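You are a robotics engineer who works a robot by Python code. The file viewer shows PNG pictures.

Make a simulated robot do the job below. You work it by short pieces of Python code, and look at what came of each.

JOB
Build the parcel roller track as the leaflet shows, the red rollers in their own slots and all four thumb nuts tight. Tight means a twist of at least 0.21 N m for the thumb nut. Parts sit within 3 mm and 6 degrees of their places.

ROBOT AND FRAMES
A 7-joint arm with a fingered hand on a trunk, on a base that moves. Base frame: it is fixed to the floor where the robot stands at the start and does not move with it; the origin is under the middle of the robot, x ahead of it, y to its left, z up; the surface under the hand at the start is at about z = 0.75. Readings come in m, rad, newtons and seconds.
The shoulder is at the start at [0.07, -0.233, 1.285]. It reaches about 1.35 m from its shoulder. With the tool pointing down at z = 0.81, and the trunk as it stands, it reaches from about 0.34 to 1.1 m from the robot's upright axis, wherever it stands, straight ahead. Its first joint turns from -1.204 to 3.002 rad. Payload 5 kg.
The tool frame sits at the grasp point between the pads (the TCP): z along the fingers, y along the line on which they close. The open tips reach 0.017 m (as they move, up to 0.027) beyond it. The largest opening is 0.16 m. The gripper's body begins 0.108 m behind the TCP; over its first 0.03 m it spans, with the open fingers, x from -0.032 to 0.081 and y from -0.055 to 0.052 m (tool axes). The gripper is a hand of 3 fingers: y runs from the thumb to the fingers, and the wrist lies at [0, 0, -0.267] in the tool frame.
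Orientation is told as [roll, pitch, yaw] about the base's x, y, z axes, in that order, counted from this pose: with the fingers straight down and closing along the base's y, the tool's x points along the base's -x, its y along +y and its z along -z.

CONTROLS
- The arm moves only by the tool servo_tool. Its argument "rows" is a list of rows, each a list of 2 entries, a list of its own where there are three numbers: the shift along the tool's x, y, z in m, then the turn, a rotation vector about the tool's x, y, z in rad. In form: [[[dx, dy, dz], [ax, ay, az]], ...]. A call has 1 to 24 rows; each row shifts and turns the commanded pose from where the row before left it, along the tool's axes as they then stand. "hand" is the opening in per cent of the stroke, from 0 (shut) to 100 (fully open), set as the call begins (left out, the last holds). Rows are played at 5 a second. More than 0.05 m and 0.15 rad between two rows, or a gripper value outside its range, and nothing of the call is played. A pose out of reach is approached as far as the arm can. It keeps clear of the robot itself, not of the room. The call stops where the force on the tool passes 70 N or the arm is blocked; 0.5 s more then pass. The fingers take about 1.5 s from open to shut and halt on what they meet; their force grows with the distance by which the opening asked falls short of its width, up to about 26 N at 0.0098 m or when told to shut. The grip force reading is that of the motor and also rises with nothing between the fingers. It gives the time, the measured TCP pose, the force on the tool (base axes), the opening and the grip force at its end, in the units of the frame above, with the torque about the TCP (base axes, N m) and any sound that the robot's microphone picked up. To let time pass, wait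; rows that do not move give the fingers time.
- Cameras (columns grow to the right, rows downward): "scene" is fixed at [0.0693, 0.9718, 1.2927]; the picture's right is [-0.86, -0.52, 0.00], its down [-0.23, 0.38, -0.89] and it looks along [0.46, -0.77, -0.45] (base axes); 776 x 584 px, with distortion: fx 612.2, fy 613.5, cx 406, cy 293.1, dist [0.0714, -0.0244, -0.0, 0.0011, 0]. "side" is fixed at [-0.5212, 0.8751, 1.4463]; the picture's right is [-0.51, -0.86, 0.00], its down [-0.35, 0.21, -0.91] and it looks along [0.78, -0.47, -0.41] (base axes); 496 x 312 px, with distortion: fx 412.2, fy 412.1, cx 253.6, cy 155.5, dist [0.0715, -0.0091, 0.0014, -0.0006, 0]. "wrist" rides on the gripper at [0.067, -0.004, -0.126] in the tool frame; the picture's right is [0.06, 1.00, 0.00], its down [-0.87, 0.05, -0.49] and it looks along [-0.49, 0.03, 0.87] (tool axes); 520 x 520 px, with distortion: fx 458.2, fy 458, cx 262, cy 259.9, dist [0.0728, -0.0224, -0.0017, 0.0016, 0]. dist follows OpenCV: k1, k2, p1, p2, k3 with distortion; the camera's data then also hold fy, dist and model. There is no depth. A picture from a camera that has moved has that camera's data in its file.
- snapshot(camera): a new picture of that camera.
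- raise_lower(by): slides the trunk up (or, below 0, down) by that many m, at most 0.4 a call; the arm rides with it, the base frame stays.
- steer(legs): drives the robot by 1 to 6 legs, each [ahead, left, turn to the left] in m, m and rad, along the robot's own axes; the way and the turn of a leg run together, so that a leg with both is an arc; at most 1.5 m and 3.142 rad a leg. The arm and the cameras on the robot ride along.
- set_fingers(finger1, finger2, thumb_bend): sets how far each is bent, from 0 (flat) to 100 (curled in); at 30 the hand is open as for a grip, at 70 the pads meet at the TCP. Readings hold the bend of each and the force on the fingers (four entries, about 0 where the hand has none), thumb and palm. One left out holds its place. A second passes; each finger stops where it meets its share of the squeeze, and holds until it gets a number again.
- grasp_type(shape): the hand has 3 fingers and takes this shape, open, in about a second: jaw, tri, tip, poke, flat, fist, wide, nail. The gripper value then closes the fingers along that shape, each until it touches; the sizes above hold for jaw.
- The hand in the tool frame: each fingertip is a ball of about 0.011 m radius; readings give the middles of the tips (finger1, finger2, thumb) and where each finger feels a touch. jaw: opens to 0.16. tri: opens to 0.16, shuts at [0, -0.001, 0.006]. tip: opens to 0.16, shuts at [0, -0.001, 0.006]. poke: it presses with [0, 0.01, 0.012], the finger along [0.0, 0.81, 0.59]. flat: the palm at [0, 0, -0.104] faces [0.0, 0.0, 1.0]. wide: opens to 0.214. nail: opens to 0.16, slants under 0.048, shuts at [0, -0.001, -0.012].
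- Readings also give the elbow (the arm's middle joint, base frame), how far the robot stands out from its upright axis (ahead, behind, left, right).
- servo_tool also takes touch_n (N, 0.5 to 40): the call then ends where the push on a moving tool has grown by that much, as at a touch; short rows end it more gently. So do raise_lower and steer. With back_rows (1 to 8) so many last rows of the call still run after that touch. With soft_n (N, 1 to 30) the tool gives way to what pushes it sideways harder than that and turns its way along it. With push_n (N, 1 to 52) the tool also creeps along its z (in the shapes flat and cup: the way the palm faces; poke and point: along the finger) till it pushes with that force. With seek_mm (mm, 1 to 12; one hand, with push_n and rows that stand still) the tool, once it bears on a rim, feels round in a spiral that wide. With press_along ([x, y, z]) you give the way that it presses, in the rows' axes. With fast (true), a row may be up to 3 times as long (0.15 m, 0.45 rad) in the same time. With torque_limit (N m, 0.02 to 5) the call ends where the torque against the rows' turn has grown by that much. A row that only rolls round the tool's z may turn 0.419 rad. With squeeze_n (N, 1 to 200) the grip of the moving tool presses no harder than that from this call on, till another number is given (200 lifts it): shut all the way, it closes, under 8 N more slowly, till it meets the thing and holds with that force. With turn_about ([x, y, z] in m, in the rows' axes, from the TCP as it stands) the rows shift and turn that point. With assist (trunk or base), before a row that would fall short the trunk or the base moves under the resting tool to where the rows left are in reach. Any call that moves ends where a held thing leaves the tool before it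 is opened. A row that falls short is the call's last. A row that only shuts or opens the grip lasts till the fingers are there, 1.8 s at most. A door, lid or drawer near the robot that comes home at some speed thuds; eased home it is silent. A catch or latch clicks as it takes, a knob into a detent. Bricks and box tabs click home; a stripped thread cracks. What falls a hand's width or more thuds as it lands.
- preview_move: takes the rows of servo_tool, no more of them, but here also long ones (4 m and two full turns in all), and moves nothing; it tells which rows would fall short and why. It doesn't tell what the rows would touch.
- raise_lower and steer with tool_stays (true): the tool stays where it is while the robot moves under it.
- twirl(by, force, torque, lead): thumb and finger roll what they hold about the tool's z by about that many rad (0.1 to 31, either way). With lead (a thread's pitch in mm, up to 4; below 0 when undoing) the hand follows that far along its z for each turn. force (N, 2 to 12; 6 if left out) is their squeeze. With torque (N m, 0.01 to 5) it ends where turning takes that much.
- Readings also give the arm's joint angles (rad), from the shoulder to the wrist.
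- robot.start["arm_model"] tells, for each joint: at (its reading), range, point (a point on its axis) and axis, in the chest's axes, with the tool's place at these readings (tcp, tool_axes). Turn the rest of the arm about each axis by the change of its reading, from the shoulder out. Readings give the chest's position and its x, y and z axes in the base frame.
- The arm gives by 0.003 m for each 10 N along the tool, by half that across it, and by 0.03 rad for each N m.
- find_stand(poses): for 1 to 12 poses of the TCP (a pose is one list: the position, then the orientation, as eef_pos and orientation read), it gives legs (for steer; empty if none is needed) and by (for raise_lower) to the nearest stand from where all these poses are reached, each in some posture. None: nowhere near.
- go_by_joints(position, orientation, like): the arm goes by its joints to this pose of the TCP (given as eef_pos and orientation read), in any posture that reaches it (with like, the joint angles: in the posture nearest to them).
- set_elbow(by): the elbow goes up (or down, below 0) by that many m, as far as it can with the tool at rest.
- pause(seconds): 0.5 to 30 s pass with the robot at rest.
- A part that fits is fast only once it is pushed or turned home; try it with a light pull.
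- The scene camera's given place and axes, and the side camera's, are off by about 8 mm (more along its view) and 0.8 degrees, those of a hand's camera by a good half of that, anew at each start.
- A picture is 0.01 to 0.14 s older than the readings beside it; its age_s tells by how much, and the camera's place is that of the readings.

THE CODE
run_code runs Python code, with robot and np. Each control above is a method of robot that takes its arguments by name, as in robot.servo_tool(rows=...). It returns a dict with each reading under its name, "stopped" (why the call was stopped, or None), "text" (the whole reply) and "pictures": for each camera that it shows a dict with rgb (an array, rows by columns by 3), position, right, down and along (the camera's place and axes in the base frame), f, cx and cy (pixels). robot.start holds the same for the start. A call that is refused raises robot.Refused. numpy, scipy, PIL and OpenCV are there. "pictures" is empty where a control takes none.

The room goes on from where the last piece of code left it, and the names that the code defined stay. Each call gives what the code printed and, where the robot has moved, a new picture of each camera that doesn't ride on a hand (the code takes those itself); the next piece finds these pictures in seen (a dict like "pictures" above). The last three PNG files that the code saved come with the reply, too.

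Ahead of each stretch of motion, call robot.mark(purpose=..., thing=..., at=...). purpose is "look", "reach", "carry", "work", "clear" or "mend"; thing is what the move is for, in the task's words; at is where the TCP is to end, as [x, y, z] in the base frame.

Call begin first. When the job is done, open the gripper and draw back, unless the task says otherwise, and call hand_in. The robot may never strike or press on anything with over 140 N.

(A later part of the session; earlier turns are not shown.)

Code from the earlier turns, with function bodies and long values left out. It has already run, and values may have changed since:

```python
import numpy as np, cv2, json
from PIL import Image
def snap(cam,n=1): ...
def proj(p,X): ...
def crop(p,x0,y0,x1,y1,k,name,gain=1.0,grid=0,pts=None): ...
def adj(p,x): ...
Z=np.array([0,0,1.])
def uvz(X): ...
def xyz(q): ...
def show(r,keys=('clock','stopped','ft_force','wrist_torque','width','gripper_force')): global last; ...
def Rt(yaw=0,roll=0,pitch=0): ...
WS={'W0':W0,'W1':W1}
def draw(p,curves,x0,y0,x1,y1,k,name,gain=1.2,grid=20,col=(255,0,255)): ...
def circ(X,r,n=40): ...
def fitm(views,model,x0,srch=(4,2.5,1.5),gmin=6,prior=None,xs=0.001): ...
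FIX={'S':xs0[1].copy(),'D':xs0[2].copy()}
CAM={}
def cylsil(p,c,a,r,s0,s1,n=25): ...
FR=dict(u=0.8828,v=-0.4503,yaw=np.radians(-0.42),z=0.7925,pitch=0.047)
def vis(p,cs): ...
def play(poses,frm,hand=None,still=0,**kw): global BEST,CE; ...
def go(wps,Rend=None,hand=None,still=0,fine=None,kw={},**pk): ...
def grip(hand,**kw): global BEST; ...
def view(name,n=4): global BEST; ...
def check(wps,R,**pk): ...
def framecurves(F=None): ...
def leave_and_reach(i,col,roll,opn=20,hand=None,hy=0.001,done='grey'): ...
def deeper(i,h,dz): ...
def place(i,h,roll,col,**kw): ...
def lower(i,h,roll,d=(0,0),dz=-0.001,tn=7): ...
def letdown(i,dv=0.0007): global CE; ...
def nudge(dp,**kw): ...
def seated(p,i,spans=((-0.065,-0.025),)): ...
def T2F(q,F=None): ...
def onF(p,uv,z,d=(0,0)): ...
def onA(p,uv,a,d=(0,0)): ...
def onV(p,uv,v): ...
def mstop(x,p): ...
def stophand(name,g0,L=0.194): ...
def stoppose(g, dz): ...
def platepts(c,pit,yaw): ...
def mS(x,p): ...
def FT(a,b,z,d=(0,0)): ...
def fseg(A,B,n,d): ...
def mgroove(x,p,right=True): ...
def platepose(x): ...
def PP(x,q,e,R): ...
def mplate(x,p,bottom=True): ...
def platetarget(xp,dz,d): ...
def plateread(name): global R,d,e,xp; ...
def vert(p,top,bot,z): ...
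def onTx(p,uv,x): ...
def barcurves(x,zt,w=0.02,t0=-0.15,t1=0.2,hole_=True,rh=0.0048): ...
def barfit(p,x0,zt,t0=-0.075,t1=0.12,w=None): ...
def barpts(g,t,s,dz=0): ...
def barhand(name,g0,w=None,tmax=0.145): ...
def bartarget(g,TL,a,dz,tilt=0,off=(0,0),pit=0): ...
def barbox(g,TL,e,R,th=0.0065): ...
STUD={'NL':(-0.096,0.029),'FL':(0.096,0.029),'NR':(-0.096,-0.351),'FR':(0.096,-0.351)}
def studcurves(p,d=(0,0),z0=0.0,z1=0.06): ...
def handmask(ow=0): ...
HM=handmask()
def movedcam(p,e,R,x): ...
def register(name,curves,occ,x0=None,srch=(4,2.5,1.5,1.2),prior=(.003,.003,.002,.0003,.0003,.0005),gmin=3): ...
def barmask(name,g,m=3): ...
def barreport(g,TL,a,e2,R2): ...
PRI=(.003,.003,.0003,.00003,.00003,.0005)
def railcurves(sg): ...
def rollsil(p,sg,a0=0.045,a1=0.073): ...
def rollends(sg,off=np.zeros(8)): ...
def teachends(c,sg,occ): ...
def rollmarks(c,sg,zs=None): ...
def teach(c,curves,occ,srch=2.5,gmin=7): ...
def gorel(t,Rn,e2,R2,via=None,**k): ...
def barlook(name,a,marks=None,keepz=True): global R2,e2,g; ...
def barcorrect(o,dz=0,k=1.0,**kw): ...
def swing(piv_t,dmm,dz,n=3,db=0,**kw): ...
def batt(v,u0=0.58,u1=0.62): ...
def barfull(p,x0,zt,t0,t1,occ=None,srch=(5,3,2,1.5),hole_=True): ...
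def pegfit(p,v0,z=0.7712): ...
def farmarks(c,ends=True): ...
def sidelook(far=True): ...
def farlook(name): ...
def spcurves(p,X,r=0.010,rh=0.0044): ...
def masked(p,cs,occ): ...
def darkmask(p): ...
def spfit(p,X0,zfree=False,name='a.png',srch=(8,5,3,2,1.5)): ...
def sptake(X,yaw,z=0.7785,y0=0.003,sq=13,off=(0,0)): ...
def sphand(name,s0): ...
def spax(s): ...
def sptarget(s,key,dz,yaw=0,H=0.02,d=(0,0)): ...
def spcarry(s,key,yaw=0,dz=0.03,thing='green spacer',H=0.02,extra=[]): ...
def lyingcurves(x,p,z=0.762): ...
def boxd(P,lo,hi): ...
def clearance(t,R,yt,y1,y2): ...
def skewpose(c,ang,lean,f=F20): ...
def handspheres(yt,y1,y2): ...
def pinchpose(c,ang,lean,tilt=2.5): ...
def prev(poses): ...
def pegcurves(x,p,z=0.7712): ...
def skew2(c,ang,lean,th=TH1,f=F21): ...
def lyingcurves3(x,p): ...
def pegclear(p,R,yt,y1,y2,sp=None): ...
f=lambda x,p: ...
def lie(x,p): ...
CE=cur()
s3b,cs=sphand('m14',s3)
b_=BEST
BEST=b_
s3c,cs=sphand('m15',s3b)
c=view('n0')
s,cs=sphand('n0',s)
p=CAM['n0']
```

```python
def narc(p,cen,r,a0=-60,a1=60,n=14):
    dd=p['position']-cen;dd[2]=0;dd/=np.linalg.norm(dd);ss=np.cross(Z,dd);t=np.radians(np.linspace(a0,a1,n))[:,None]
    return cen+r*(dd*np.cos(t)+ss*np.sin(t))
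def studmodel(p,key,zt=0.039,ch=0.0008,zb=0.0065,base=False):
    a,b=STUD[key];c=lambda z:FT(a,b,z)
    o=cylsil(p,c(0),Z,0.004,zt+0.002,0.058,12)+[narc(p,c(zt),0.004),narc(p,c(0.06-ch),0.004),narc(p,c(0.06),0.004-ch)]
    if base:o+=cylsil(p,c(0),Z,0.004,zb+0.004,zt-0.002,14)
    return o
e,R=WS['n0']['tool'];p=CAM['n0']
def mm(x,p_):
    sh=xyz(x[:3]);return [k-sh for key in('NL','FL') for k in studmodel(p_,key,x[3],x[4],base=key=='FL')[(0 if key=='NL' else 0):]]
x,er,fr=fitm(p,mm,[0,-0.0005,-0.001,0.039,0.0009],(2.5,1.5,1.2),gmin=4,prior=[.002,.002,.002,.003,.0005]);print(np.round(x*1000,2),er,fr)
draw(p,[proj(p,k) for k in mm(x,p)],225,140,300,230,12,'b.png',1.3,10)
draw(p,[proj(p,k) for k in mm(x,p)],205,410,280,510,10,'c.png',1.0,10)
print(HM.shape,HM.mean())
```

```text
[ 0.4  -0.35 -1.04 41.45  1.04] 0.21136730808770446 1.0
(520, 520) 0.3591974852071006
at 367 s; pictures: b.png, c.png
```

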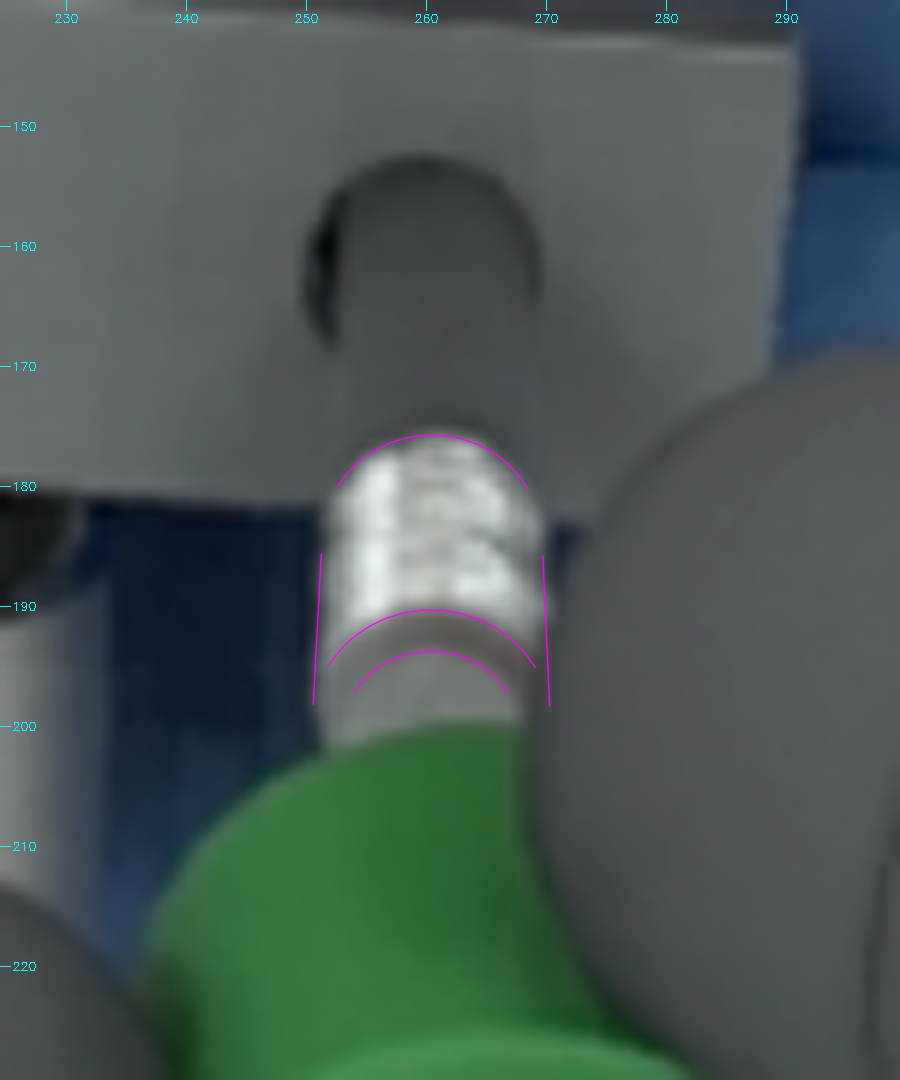

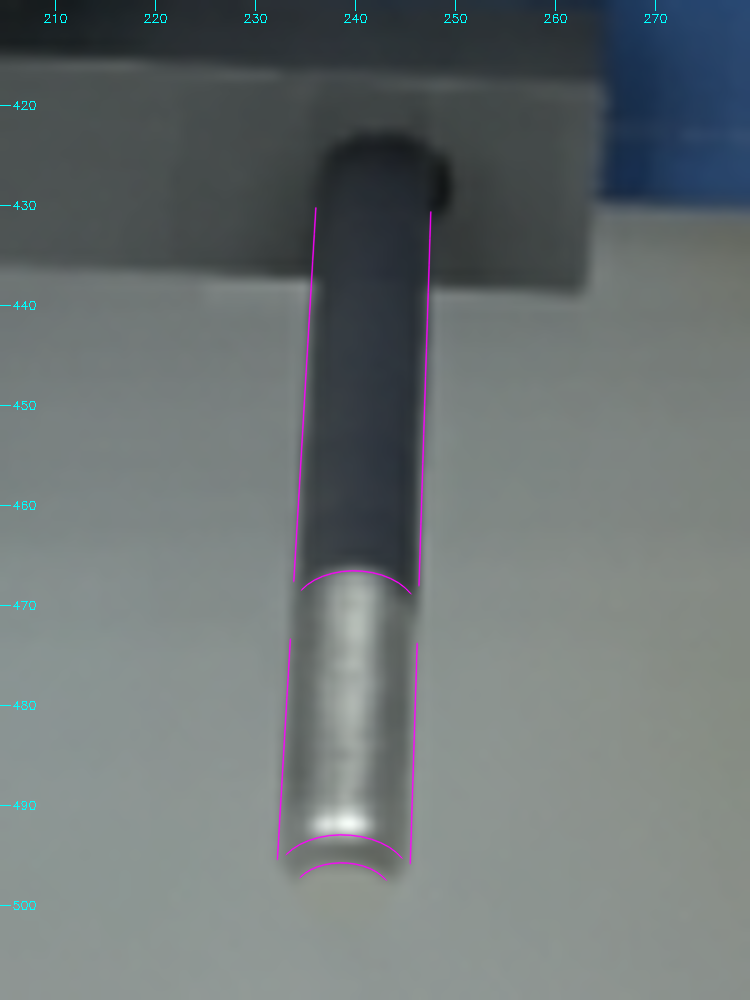

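```python
ZT,CH=0.04145,0.00104
poly=np.array([(0,540),(40,543),(200,480),(200,455),(300,435),(345,435),(390,412),(440,415),(470,440),(478,420),(500,402),(540,398),(542,370),(590,335),(640,338),(700,365),(790,358),(870,395),(870,415),(970,485),(1040,485),(1040,1040),(825,1040),(810,890),(690,745),(650,720),(650,685),(525,605),(520,570),(470,545),(395,600),(392,660),(315,690),(305,700),(140,772),(130,820),(100,870),(105,950),(70,1040),(0,1040)])
HMS=cv2.dilate(cv2.fillPoly(np.zeros((520,520),np.uint8),[(poly/2).astype(np.int32)],1),np.ones((5,5),np.uint8))>0
OPP={'NL':'FL','FL':'NL','NR':'FR','FR':'NR'}
def stripmarks(key,z=0.0065,w=0.0105):
    a,b=STUD[key];o=[]
    for sg in(-1,1):
        for s_ in(-1,1):
            for b0 in np.arange(-0.36,0.03,0.04):o.append(np.linspace(FT(sg*0.096+s_*w,b0,z),FT(sg*0.096+s_*w,b0+0.036,z),20))
        for be in(0.0435,-0.3655):o.append(np.linspace(FT(sg*0.096-0.008,be,z),FT(sg*0.096+0.008,be,z),12))
    return o
def studs(p,key): return studmodel(p,key,ZT,CH)+studmodel(p,OPP[key],ZT,CH,base=True)
PRS=(0.003,0.003,0.0015,3e-5,3e-5,0.0003)
def spreport(s_,key,e_,R_,H=0.02):
    bot=e_+R_@(s_[:3]+spax(s_)*H);d_=uvz(bot-FT(*STUD[key],0.06));ax=uvz(R_@spax(s_))
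    print('  bottom rel. stud tip mm',np.round(d_*1000,2),'tilt deg',np.degrees(ax[:2]).round(1));return d_
def studfirst(name,key,occ):
    global SM
    c_,e_,R_,pts=register(name,studs(CAM[name],key),occ,prior=PRS,srch=(5,3,2,1.5,1.2))
    SM=teach(c_,stripmarks(key)+rollmarks(c_,-1)+rollmarks(c_,1),occ,srch=3,gmin=6);print('  marks',len(SM))
    return c_,e_,R_,pts
def studnext(name,key,occ,own=True):
    return register(name,SM+(studs(CAM[name],key) if own else []),occ,prior=PRS,srch=(6,4,2.5,1.5,1.2))
c_,eS,RS,pts=studfirst('n0','NL',HMS)
s=(s+np.r_[s[:3],0,0])/2 if False else s
dS=spreport(s,'NL',eS,RS)
draw(c_,[[k] for k in pts]+[proj(c_,k) for k in SM],0,80,400,520,2,'a.png',1.3)
```

```text
register: shift mm [ 0.4  -0.44 -1.03] rot deg [-0.     0.001  0.039] res 0.2 n 145
  marks 27
  bottom rel. stud tip mm [-2.87  0.93 30.65] tilt deg [ 0.2 -2.1]
at 367 s; pictures: a.png
```

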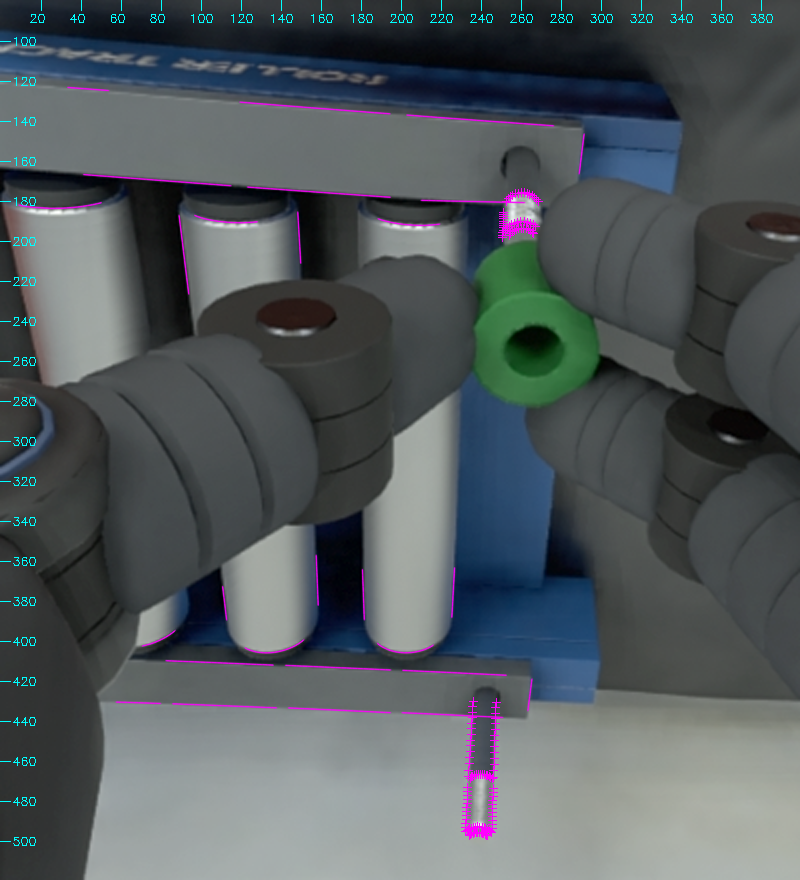

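```python
def spdown(d_,dz,**kw):
    b=uvz(BEST[0]);t=b+[-d_[0],-d_[1],dz-d_[2]]
    wps=[t] if d_[2]-dz<0.012 else [np.r_[t[:2],t[2]+0.4*(d_[2]-dz)],t]
    return go(wps,None,fine=True,acc=0.006,blend=0.006,**kw)
def splook(name,key,occ=None,own=True):
    global s,dS
    occ=HMS if occ is None else occ
    p_=view(name);s,cs_=sphand(name,s);c_,e_,R_,pts=studnext(name,key,occ,own);dS=spreport(s,key,e_,R_)
    draw(c_,[proj(c_,k) for k in studmodel(c_,key,ZT,CH,base=True)]+cs_,200,140,330,300,7,'a.png',1.3,10)
    draw(c_,[[k] for k in pts],0,80,400,520,2,'b.png',1.3)
spdown(dS,0.003)
splook('n1','NL')
```

```text
uvz [ 0.7837 -0.4274  0.8799] rpy(table) [-0.23  0.17  0.04] clock=368.3 stopped=None ft_force=[0.3, 0.2, -0.1] wrist_torque=[0.01, 0.01, -0.02] width=0.0056 gripper_force=3.8
  rows 5 err mm [-1.  -2.2  0.7] deg [-0.    0.14  0.02] q [1.588, 1.6, -2.061, 1.981, -1.136, -0.192, 1.03]
  fingers [2.6, 2.5, 0.1, 0.0, 3.7, 0.0] 
n1 tool [ 0.7832 -0.4271  0.8796] [-0.25  0.12  0.03] cam-eef [-1.1  0.7 -0.6]
spacer in tool mm [-0.28  4.97  0.66] tilt [-0.1 -2. ] 0.16 1.0
register: shift mm [ 0.71  0.03 -0.65] rot deg [ 0.001 -0.     0.048] res 0.14 n 398
  bottom rel. stud tip mm [-1.27 -1.38  3.78] tilt deg [ 0.  -2.3]
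at 368 s; pictures: scene, side, a.png, b.png
```

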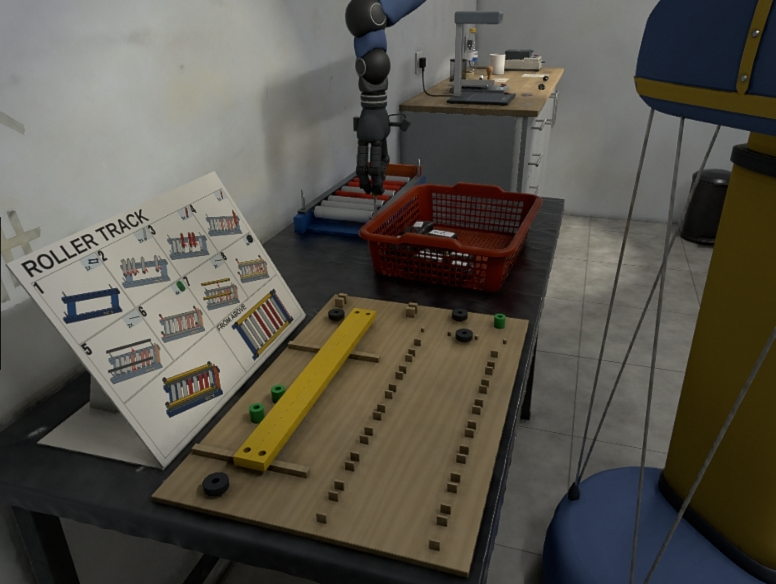

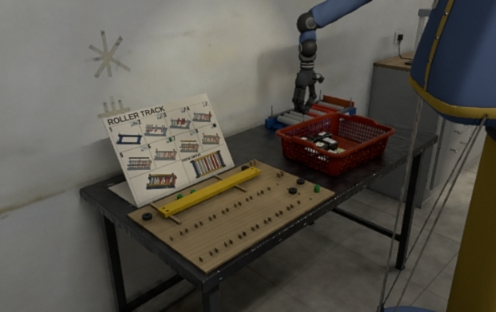

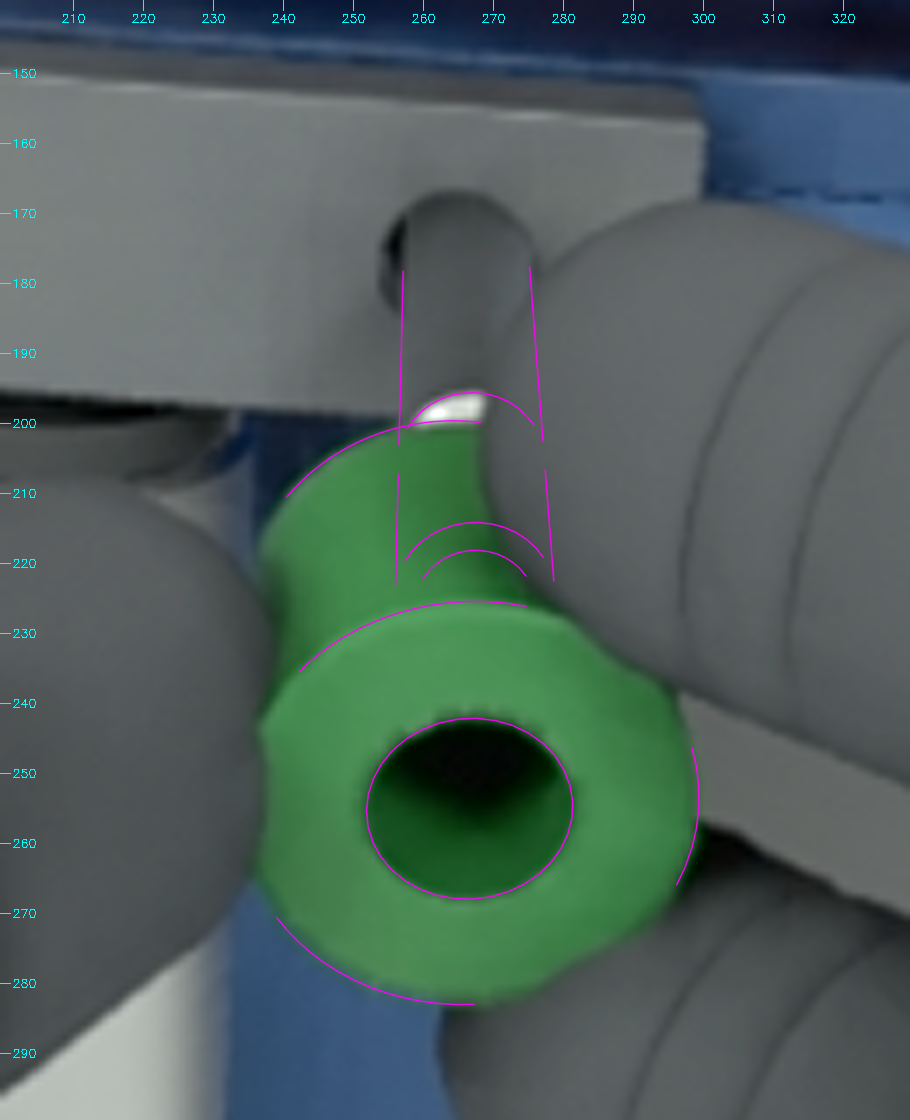

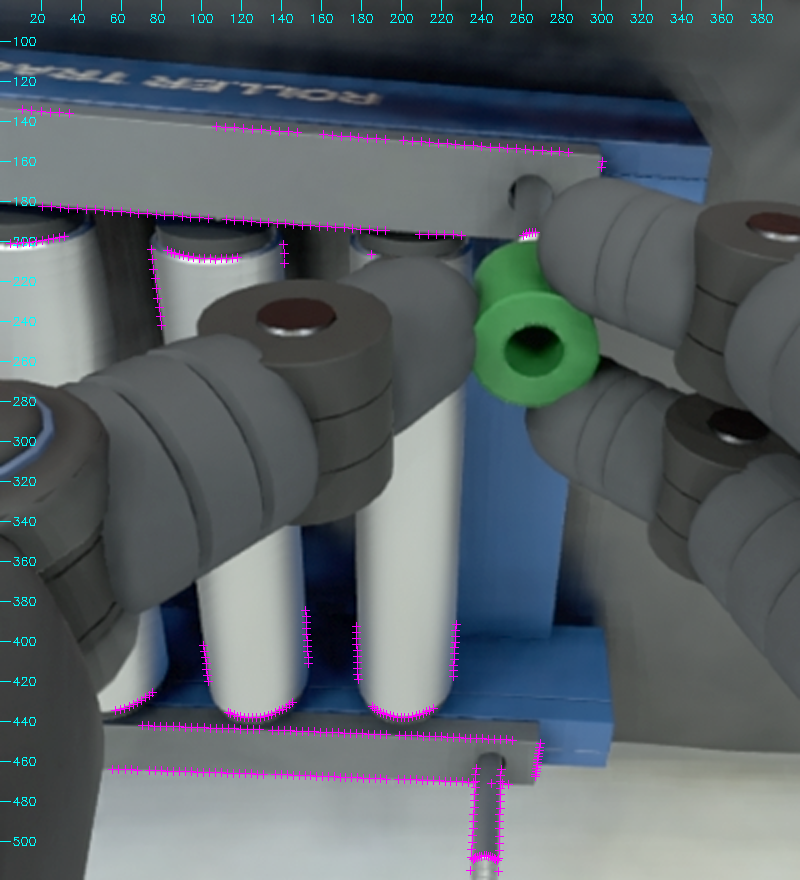

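```python
spdown(dS,0.001)
splook('n2','NL')
```

```text
uvz [ 0.7868 -0.4252  0.8774] rpy(table) [-0.17  0.17  0.04] clock=369.0 stopped=None ft_force=[-0.7, 0.2, 0.2] wrist_torque=[0.02, -0.01, -0.01] width=0.0057 gripper_force=3.8
  rows 2 err mm [2.3 0.5 0.6] deg [0.08 0.05 0.01] q [1.583, 1.593, -2.065, 1.976, -1.127, -0.192, 1.03]
  fingers [2.9, 2.9, 0.0, 0.1, 4.3, 0.0] 
n2 tool [ 0.7864 -0.4253  0.8769] [-0.19  0.13  0.01] cam-eef [-0.7 -0.1 -0.9]
spacer in tool mm [-0.22  5.11  0.48] tilt [-0.1 -2.3] 0.2 1.0
register: shift mm [-0.72 -0.38 -1.02] rot deg [0.    0.001 0.098] res 0.12 n 397
  bottom rel. stud tip mm [0.43 0.08 0.94] tilt deg [-0.1 -2.5]
at 369 s; pictures: scene, side, a.png, b.png
```

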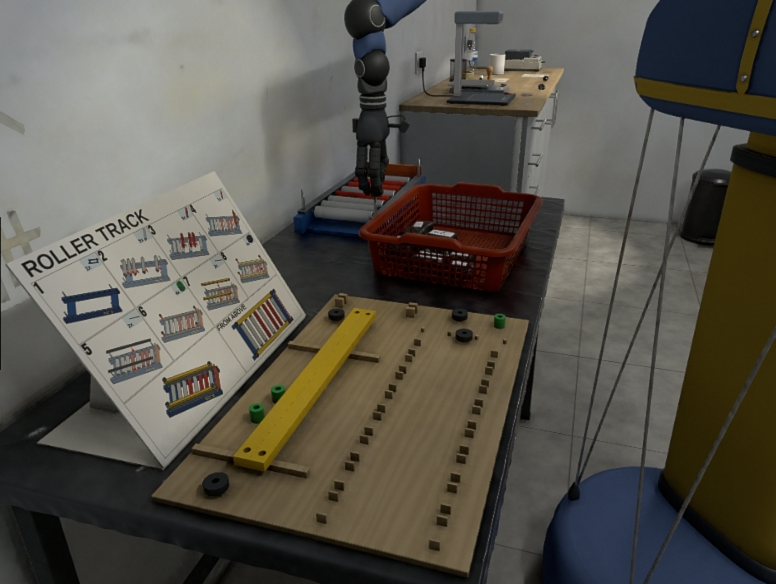

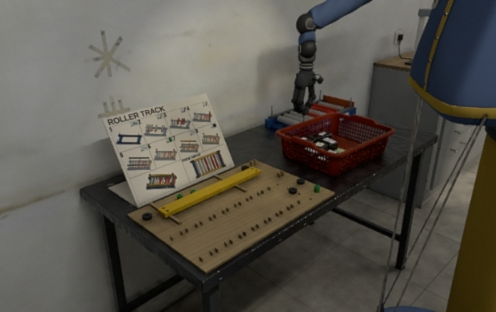

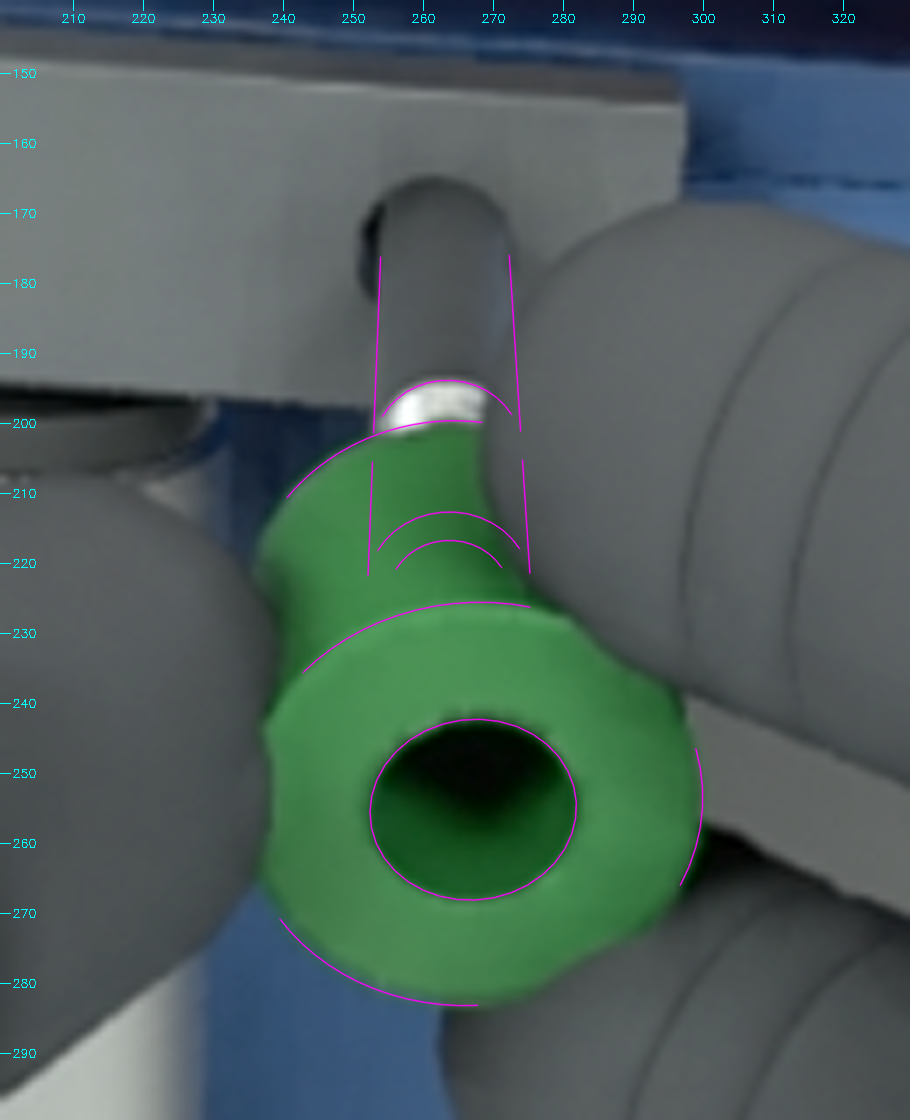

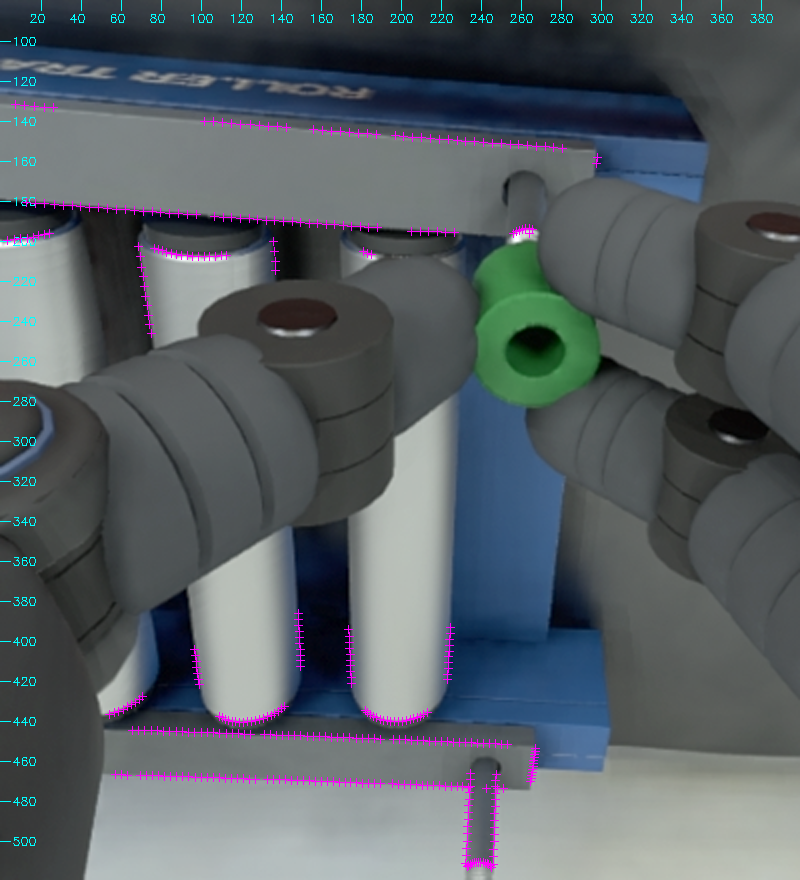

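```python
b=uvz(BEST[0]);go([b+[-0.0002,-0.0001,-0.006]],None,fine=True,acc=0.002)
print(last['touch'])
splook('n3','NL')
```

```text
uvz [ 0.7857 -0.4251  0.8708] rpy(table) [-0.17  0.17  0.04] clock=369.9 stopped=None ft_force=[-1.0, -0.8, -0.1] wrist_torque=[-0.01, -0.01, -0.03] width=0.006 gripper_force=3.4
  rows 4 err mm [-0.6  0.2 -0.1] deg [0.02 0.04 0.03] q [1.574, 1.588, -2.068, 1.969, -1.115, -0.192, 1.028]
  fingers [3.0, 2.6, 0.0, 0.1, 4.7, 0.0] 
[[0.0087, 0.0093, 0.006], [-0.0093, 0.0091, 0.0061], [-0.0003, -0.0046, 0.0062]]
n3 tool [ 0.7858 -0.4253  0.8712] [-0.21  0.12 -0.03] cam-eef [ 0.3 -0.2  0.9]
spacer in tool mm [-0.53  5.23  1.03] tilt [ 0.4 -4. ] 0.22 1.0
register: shift mm [ 0.47 -0.08 -0.44] rot deg [-0.     0.003  0.119] res 0.13 n 366
  bottom rel. stud tip mm [ 1.16 -0.11 -4.69] tilt deg [-0.5 -4.3]
at 370 s; pictures: scene, side, a.png, b.png
```

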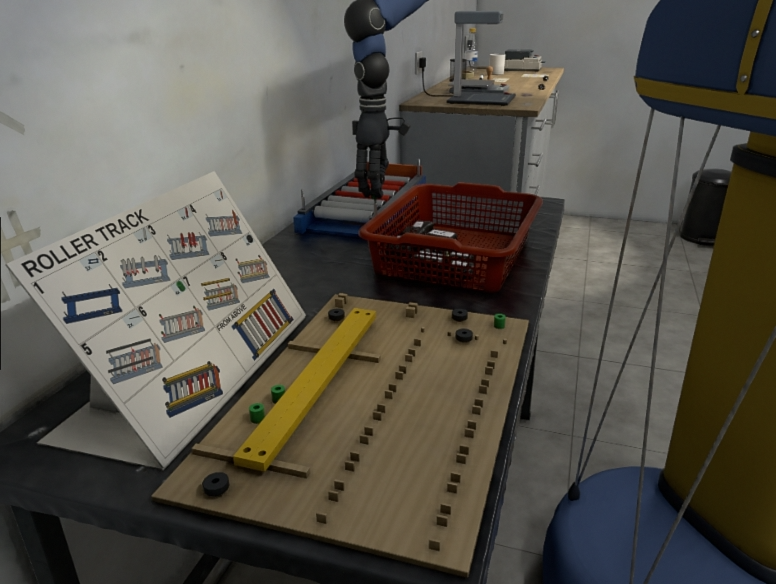

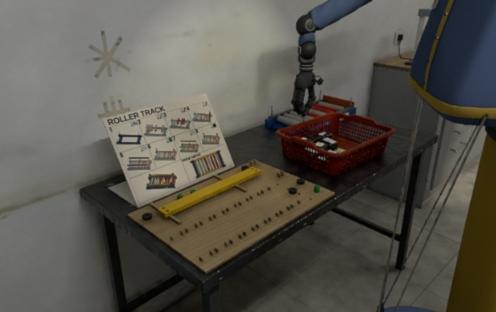

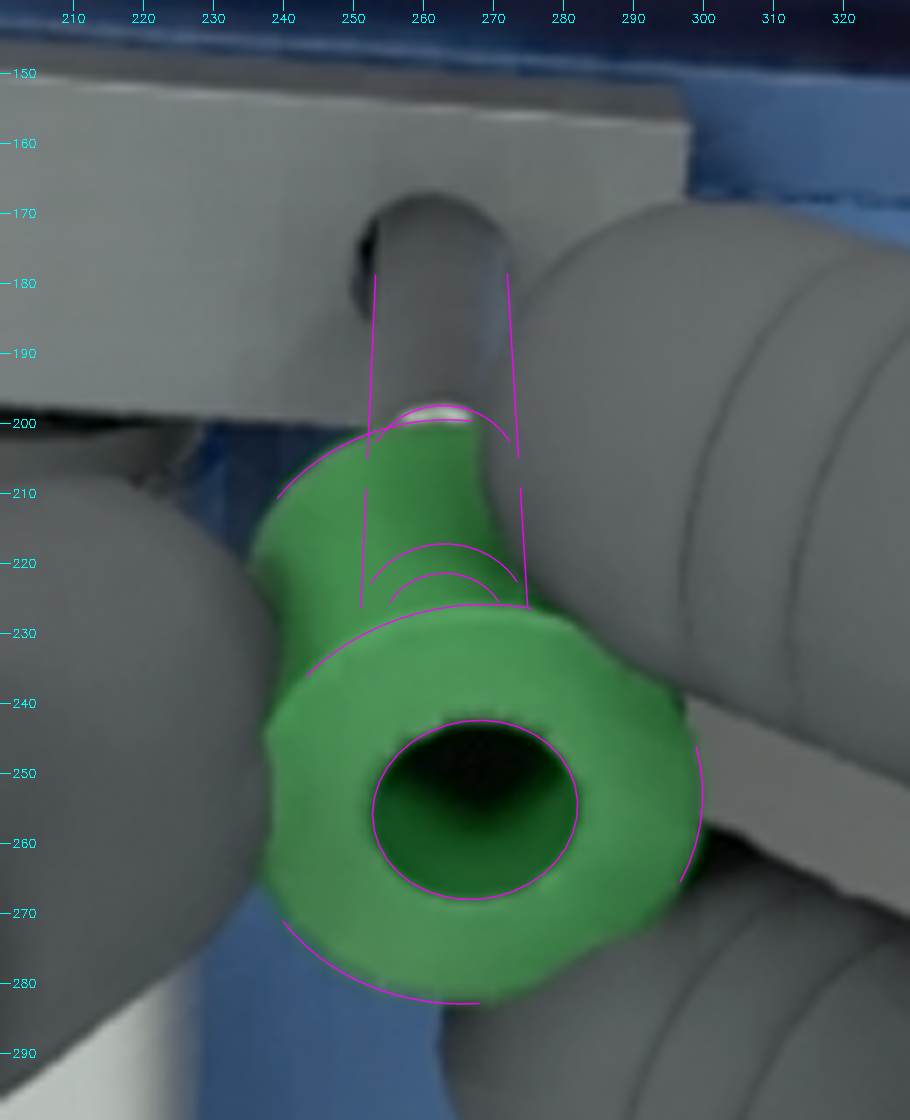

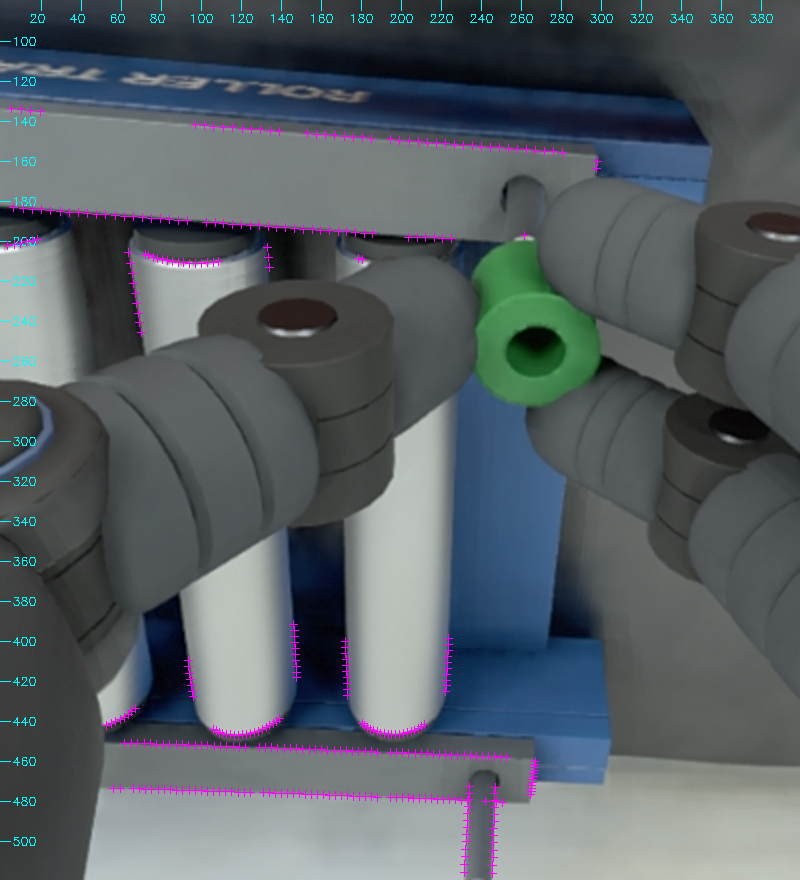

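```python
b=uvz(BEST[0]);robot.mark(purpose='carry',thing='green spacer',at=list(xyz(b+[0,0,-0.040])))
go([b+[-0.0006,-0.0009,-0.008],b+[-0.0006,-0.0009,-0.040]],None,fine=True,acc=0.005,blend=0.004)
print(last['touch'])
robot.mark(purpose='clear',thing='green spacer',at=list(xyz(b+[0,0,0.05])))
grip(16)
c=view('n4');c_,e_,R_,pts=studnext('n4','NL',HMS,False)
draw(c_,[proj(c_,circ(FT(*STUD['NL'],z_),0.01,40)) for z_ in(0.0065,0.0265)],180,140,350,310,6,'a.png',1.3,10)
S=adj(snap('scene',4),FIX['S']);q=proj(S,FT(*STUD['NL'],0.02)).round().astype(int);crop(S,q[0]-40,q[1]-40,q[0]+40,q[1]+30,12,'c.png',1.3,20)
```

```text
uvz [ 0.7847 -0.4256  0.8298] rpy(table) [-0.17  0.06 -0.08] clock=371.6 stopped=None ft_force=[2.4, -1.9, 1.1] wrist_torque=[0.02, -0.03, -0.01] width=0.006 gripper_force=3.9
  rows 6 err mm [-0.5  0.5 -1.4] deg [ 0.04 -0.07 -0.04] q [1.506, 1.55, -2.101, 1.93, -1.011, -0.208, 1.014]
  fingers [2.0, 3.3, 0.0, 0.1, 5.1, 0.1] 
[[0.0091, 0.0099, 0.006], [-0.0094, 0.0097, 0.0059], [0.0002, -0.0045, 0.0045]]
uvz [ 0.7825 -0.4252  0.829 ] rpy(table) [-0.17  0.17  0.04] clock=372.7 stopped=None ft_force=[-0.2, 0.0, -0.5] wrist_torque=[-0.02, 0.0, 0.01] width=0.0237 gripper_force=0.0
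  fingers [0.0, 0.0, 0.0, 0.0, 0.0, 0.0] 
  tips [[0.0149, 0.0227, 0.006], [-0.0148, 0.0231, 0.0066], [-0.0001, -0.025, 0.0054]]
n4 tool [ 0.7824 -0.4255  0.8294] [-0.21  0.14  0.03] cam-eef [-0.4 -0.7  0.8]
register: shift mm [ 0.74 -0.45 -0.52] rot deg [-0.001  0.001  0.061] res 0.11 n 93
at 373 s; pictures: scene, side, a.png, c.png
```

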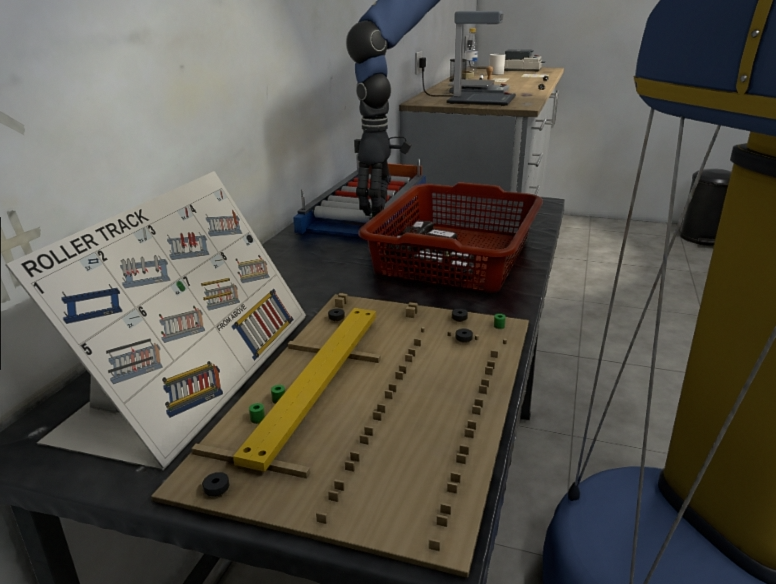

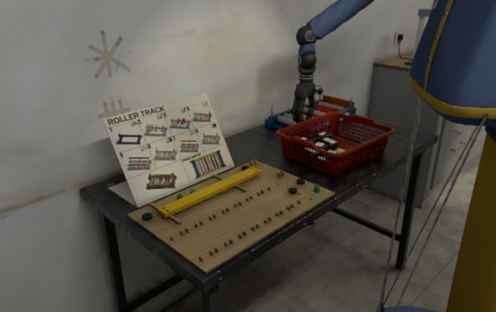

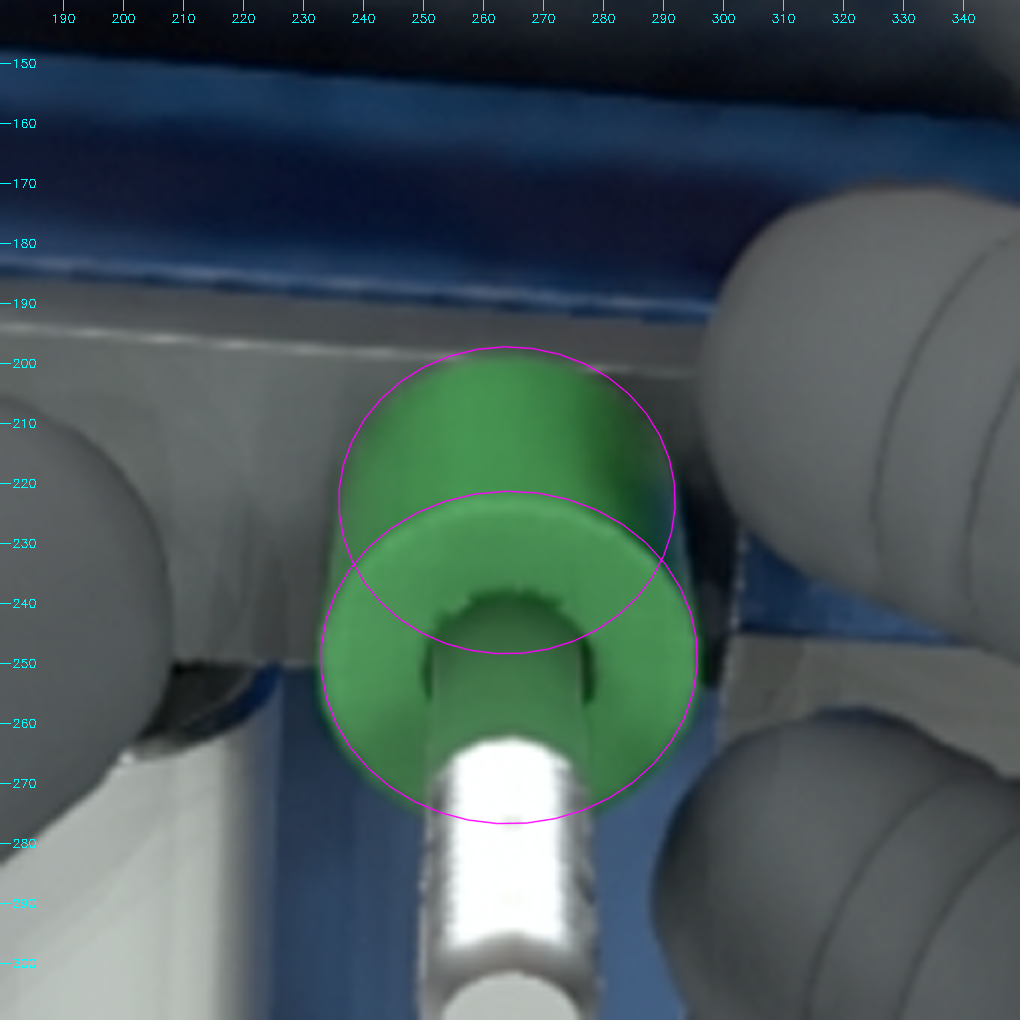

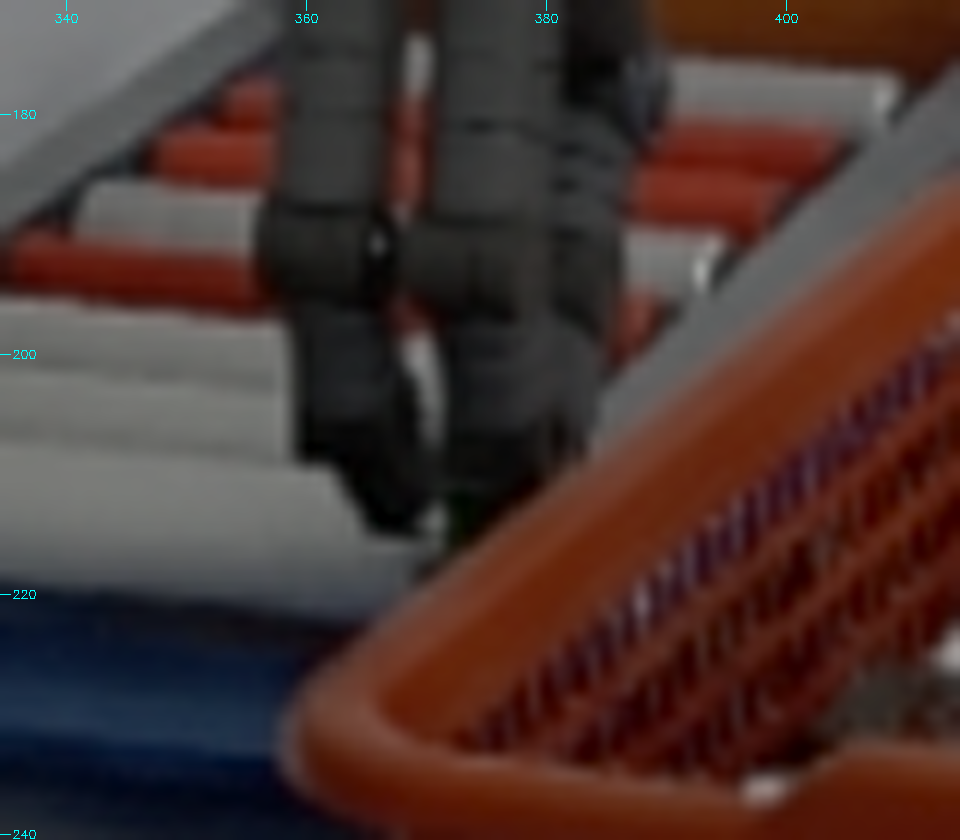

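```python
def spreach(X,yaw,z=0.822,hand=22,via=[],zc=0.915):
    Rn=Rt(yaw,0);t=uvz(X-Rn@np.array([0,0.004,0]));t[2]=z;b=uvz(BEST[0])
    robot.mark(purpose='reach',thing='green spacer',at=list(xyz([t[0],t[1],0.78])))
    wps=[(b[0],b[1],zc+0.005)]+via+[(t[0],t[1],zc),t];pk=dict(acc=0.016,vmax=0.049,blend=[0.035]+[0.12]*len(via)+[0.045],rot=(0.15,0.85))
    if check(wps,Rn,**pk): go(wps,Rn,hand=hand,fine=False,**pk)
X4=xyz([0.4211,-0.040,0.779])
spreach(X4,0)
c=view('o0');X4=spfit(c,X4);Image.fromarray(c['rgb']).resize((1040,1040),Image.BICUBIC).save('b.png')
```

```text
preview: every row is in reach
uvz [ 0.4234 -0.043   0.8244] rpy(table) [ 0.17 -0.06 -0.08] clock=377.1 stopped=None ft_force=[-0.1, 0.1, 0.0] wrist_torque=[0.03, 0.02, 0.03] width=0.0335 gripper_force=0.0
  rows 17 err mm [2.3 1.  2.4] deg [ 0.17 -0.06 -0.08] q [1.332, 0.599, -2.061, 2.304, -1.216, -0.564, 2.344]
  fingers [0.1, 0.0, 0.1, 0.1, 0.1, 0.0] 
o0 tool [ 0.4236 -0.0431  0.8242] [ 0.2  -0.06 -0.06] cam-eef [ 0.3 -0.1 -0.4]
spacer [ 0.4214 -0.0399  0.779 ] r [9.99 4.48] 0.1 1.0
at 377 s; pictures: scene, side, a.png, b.png
```

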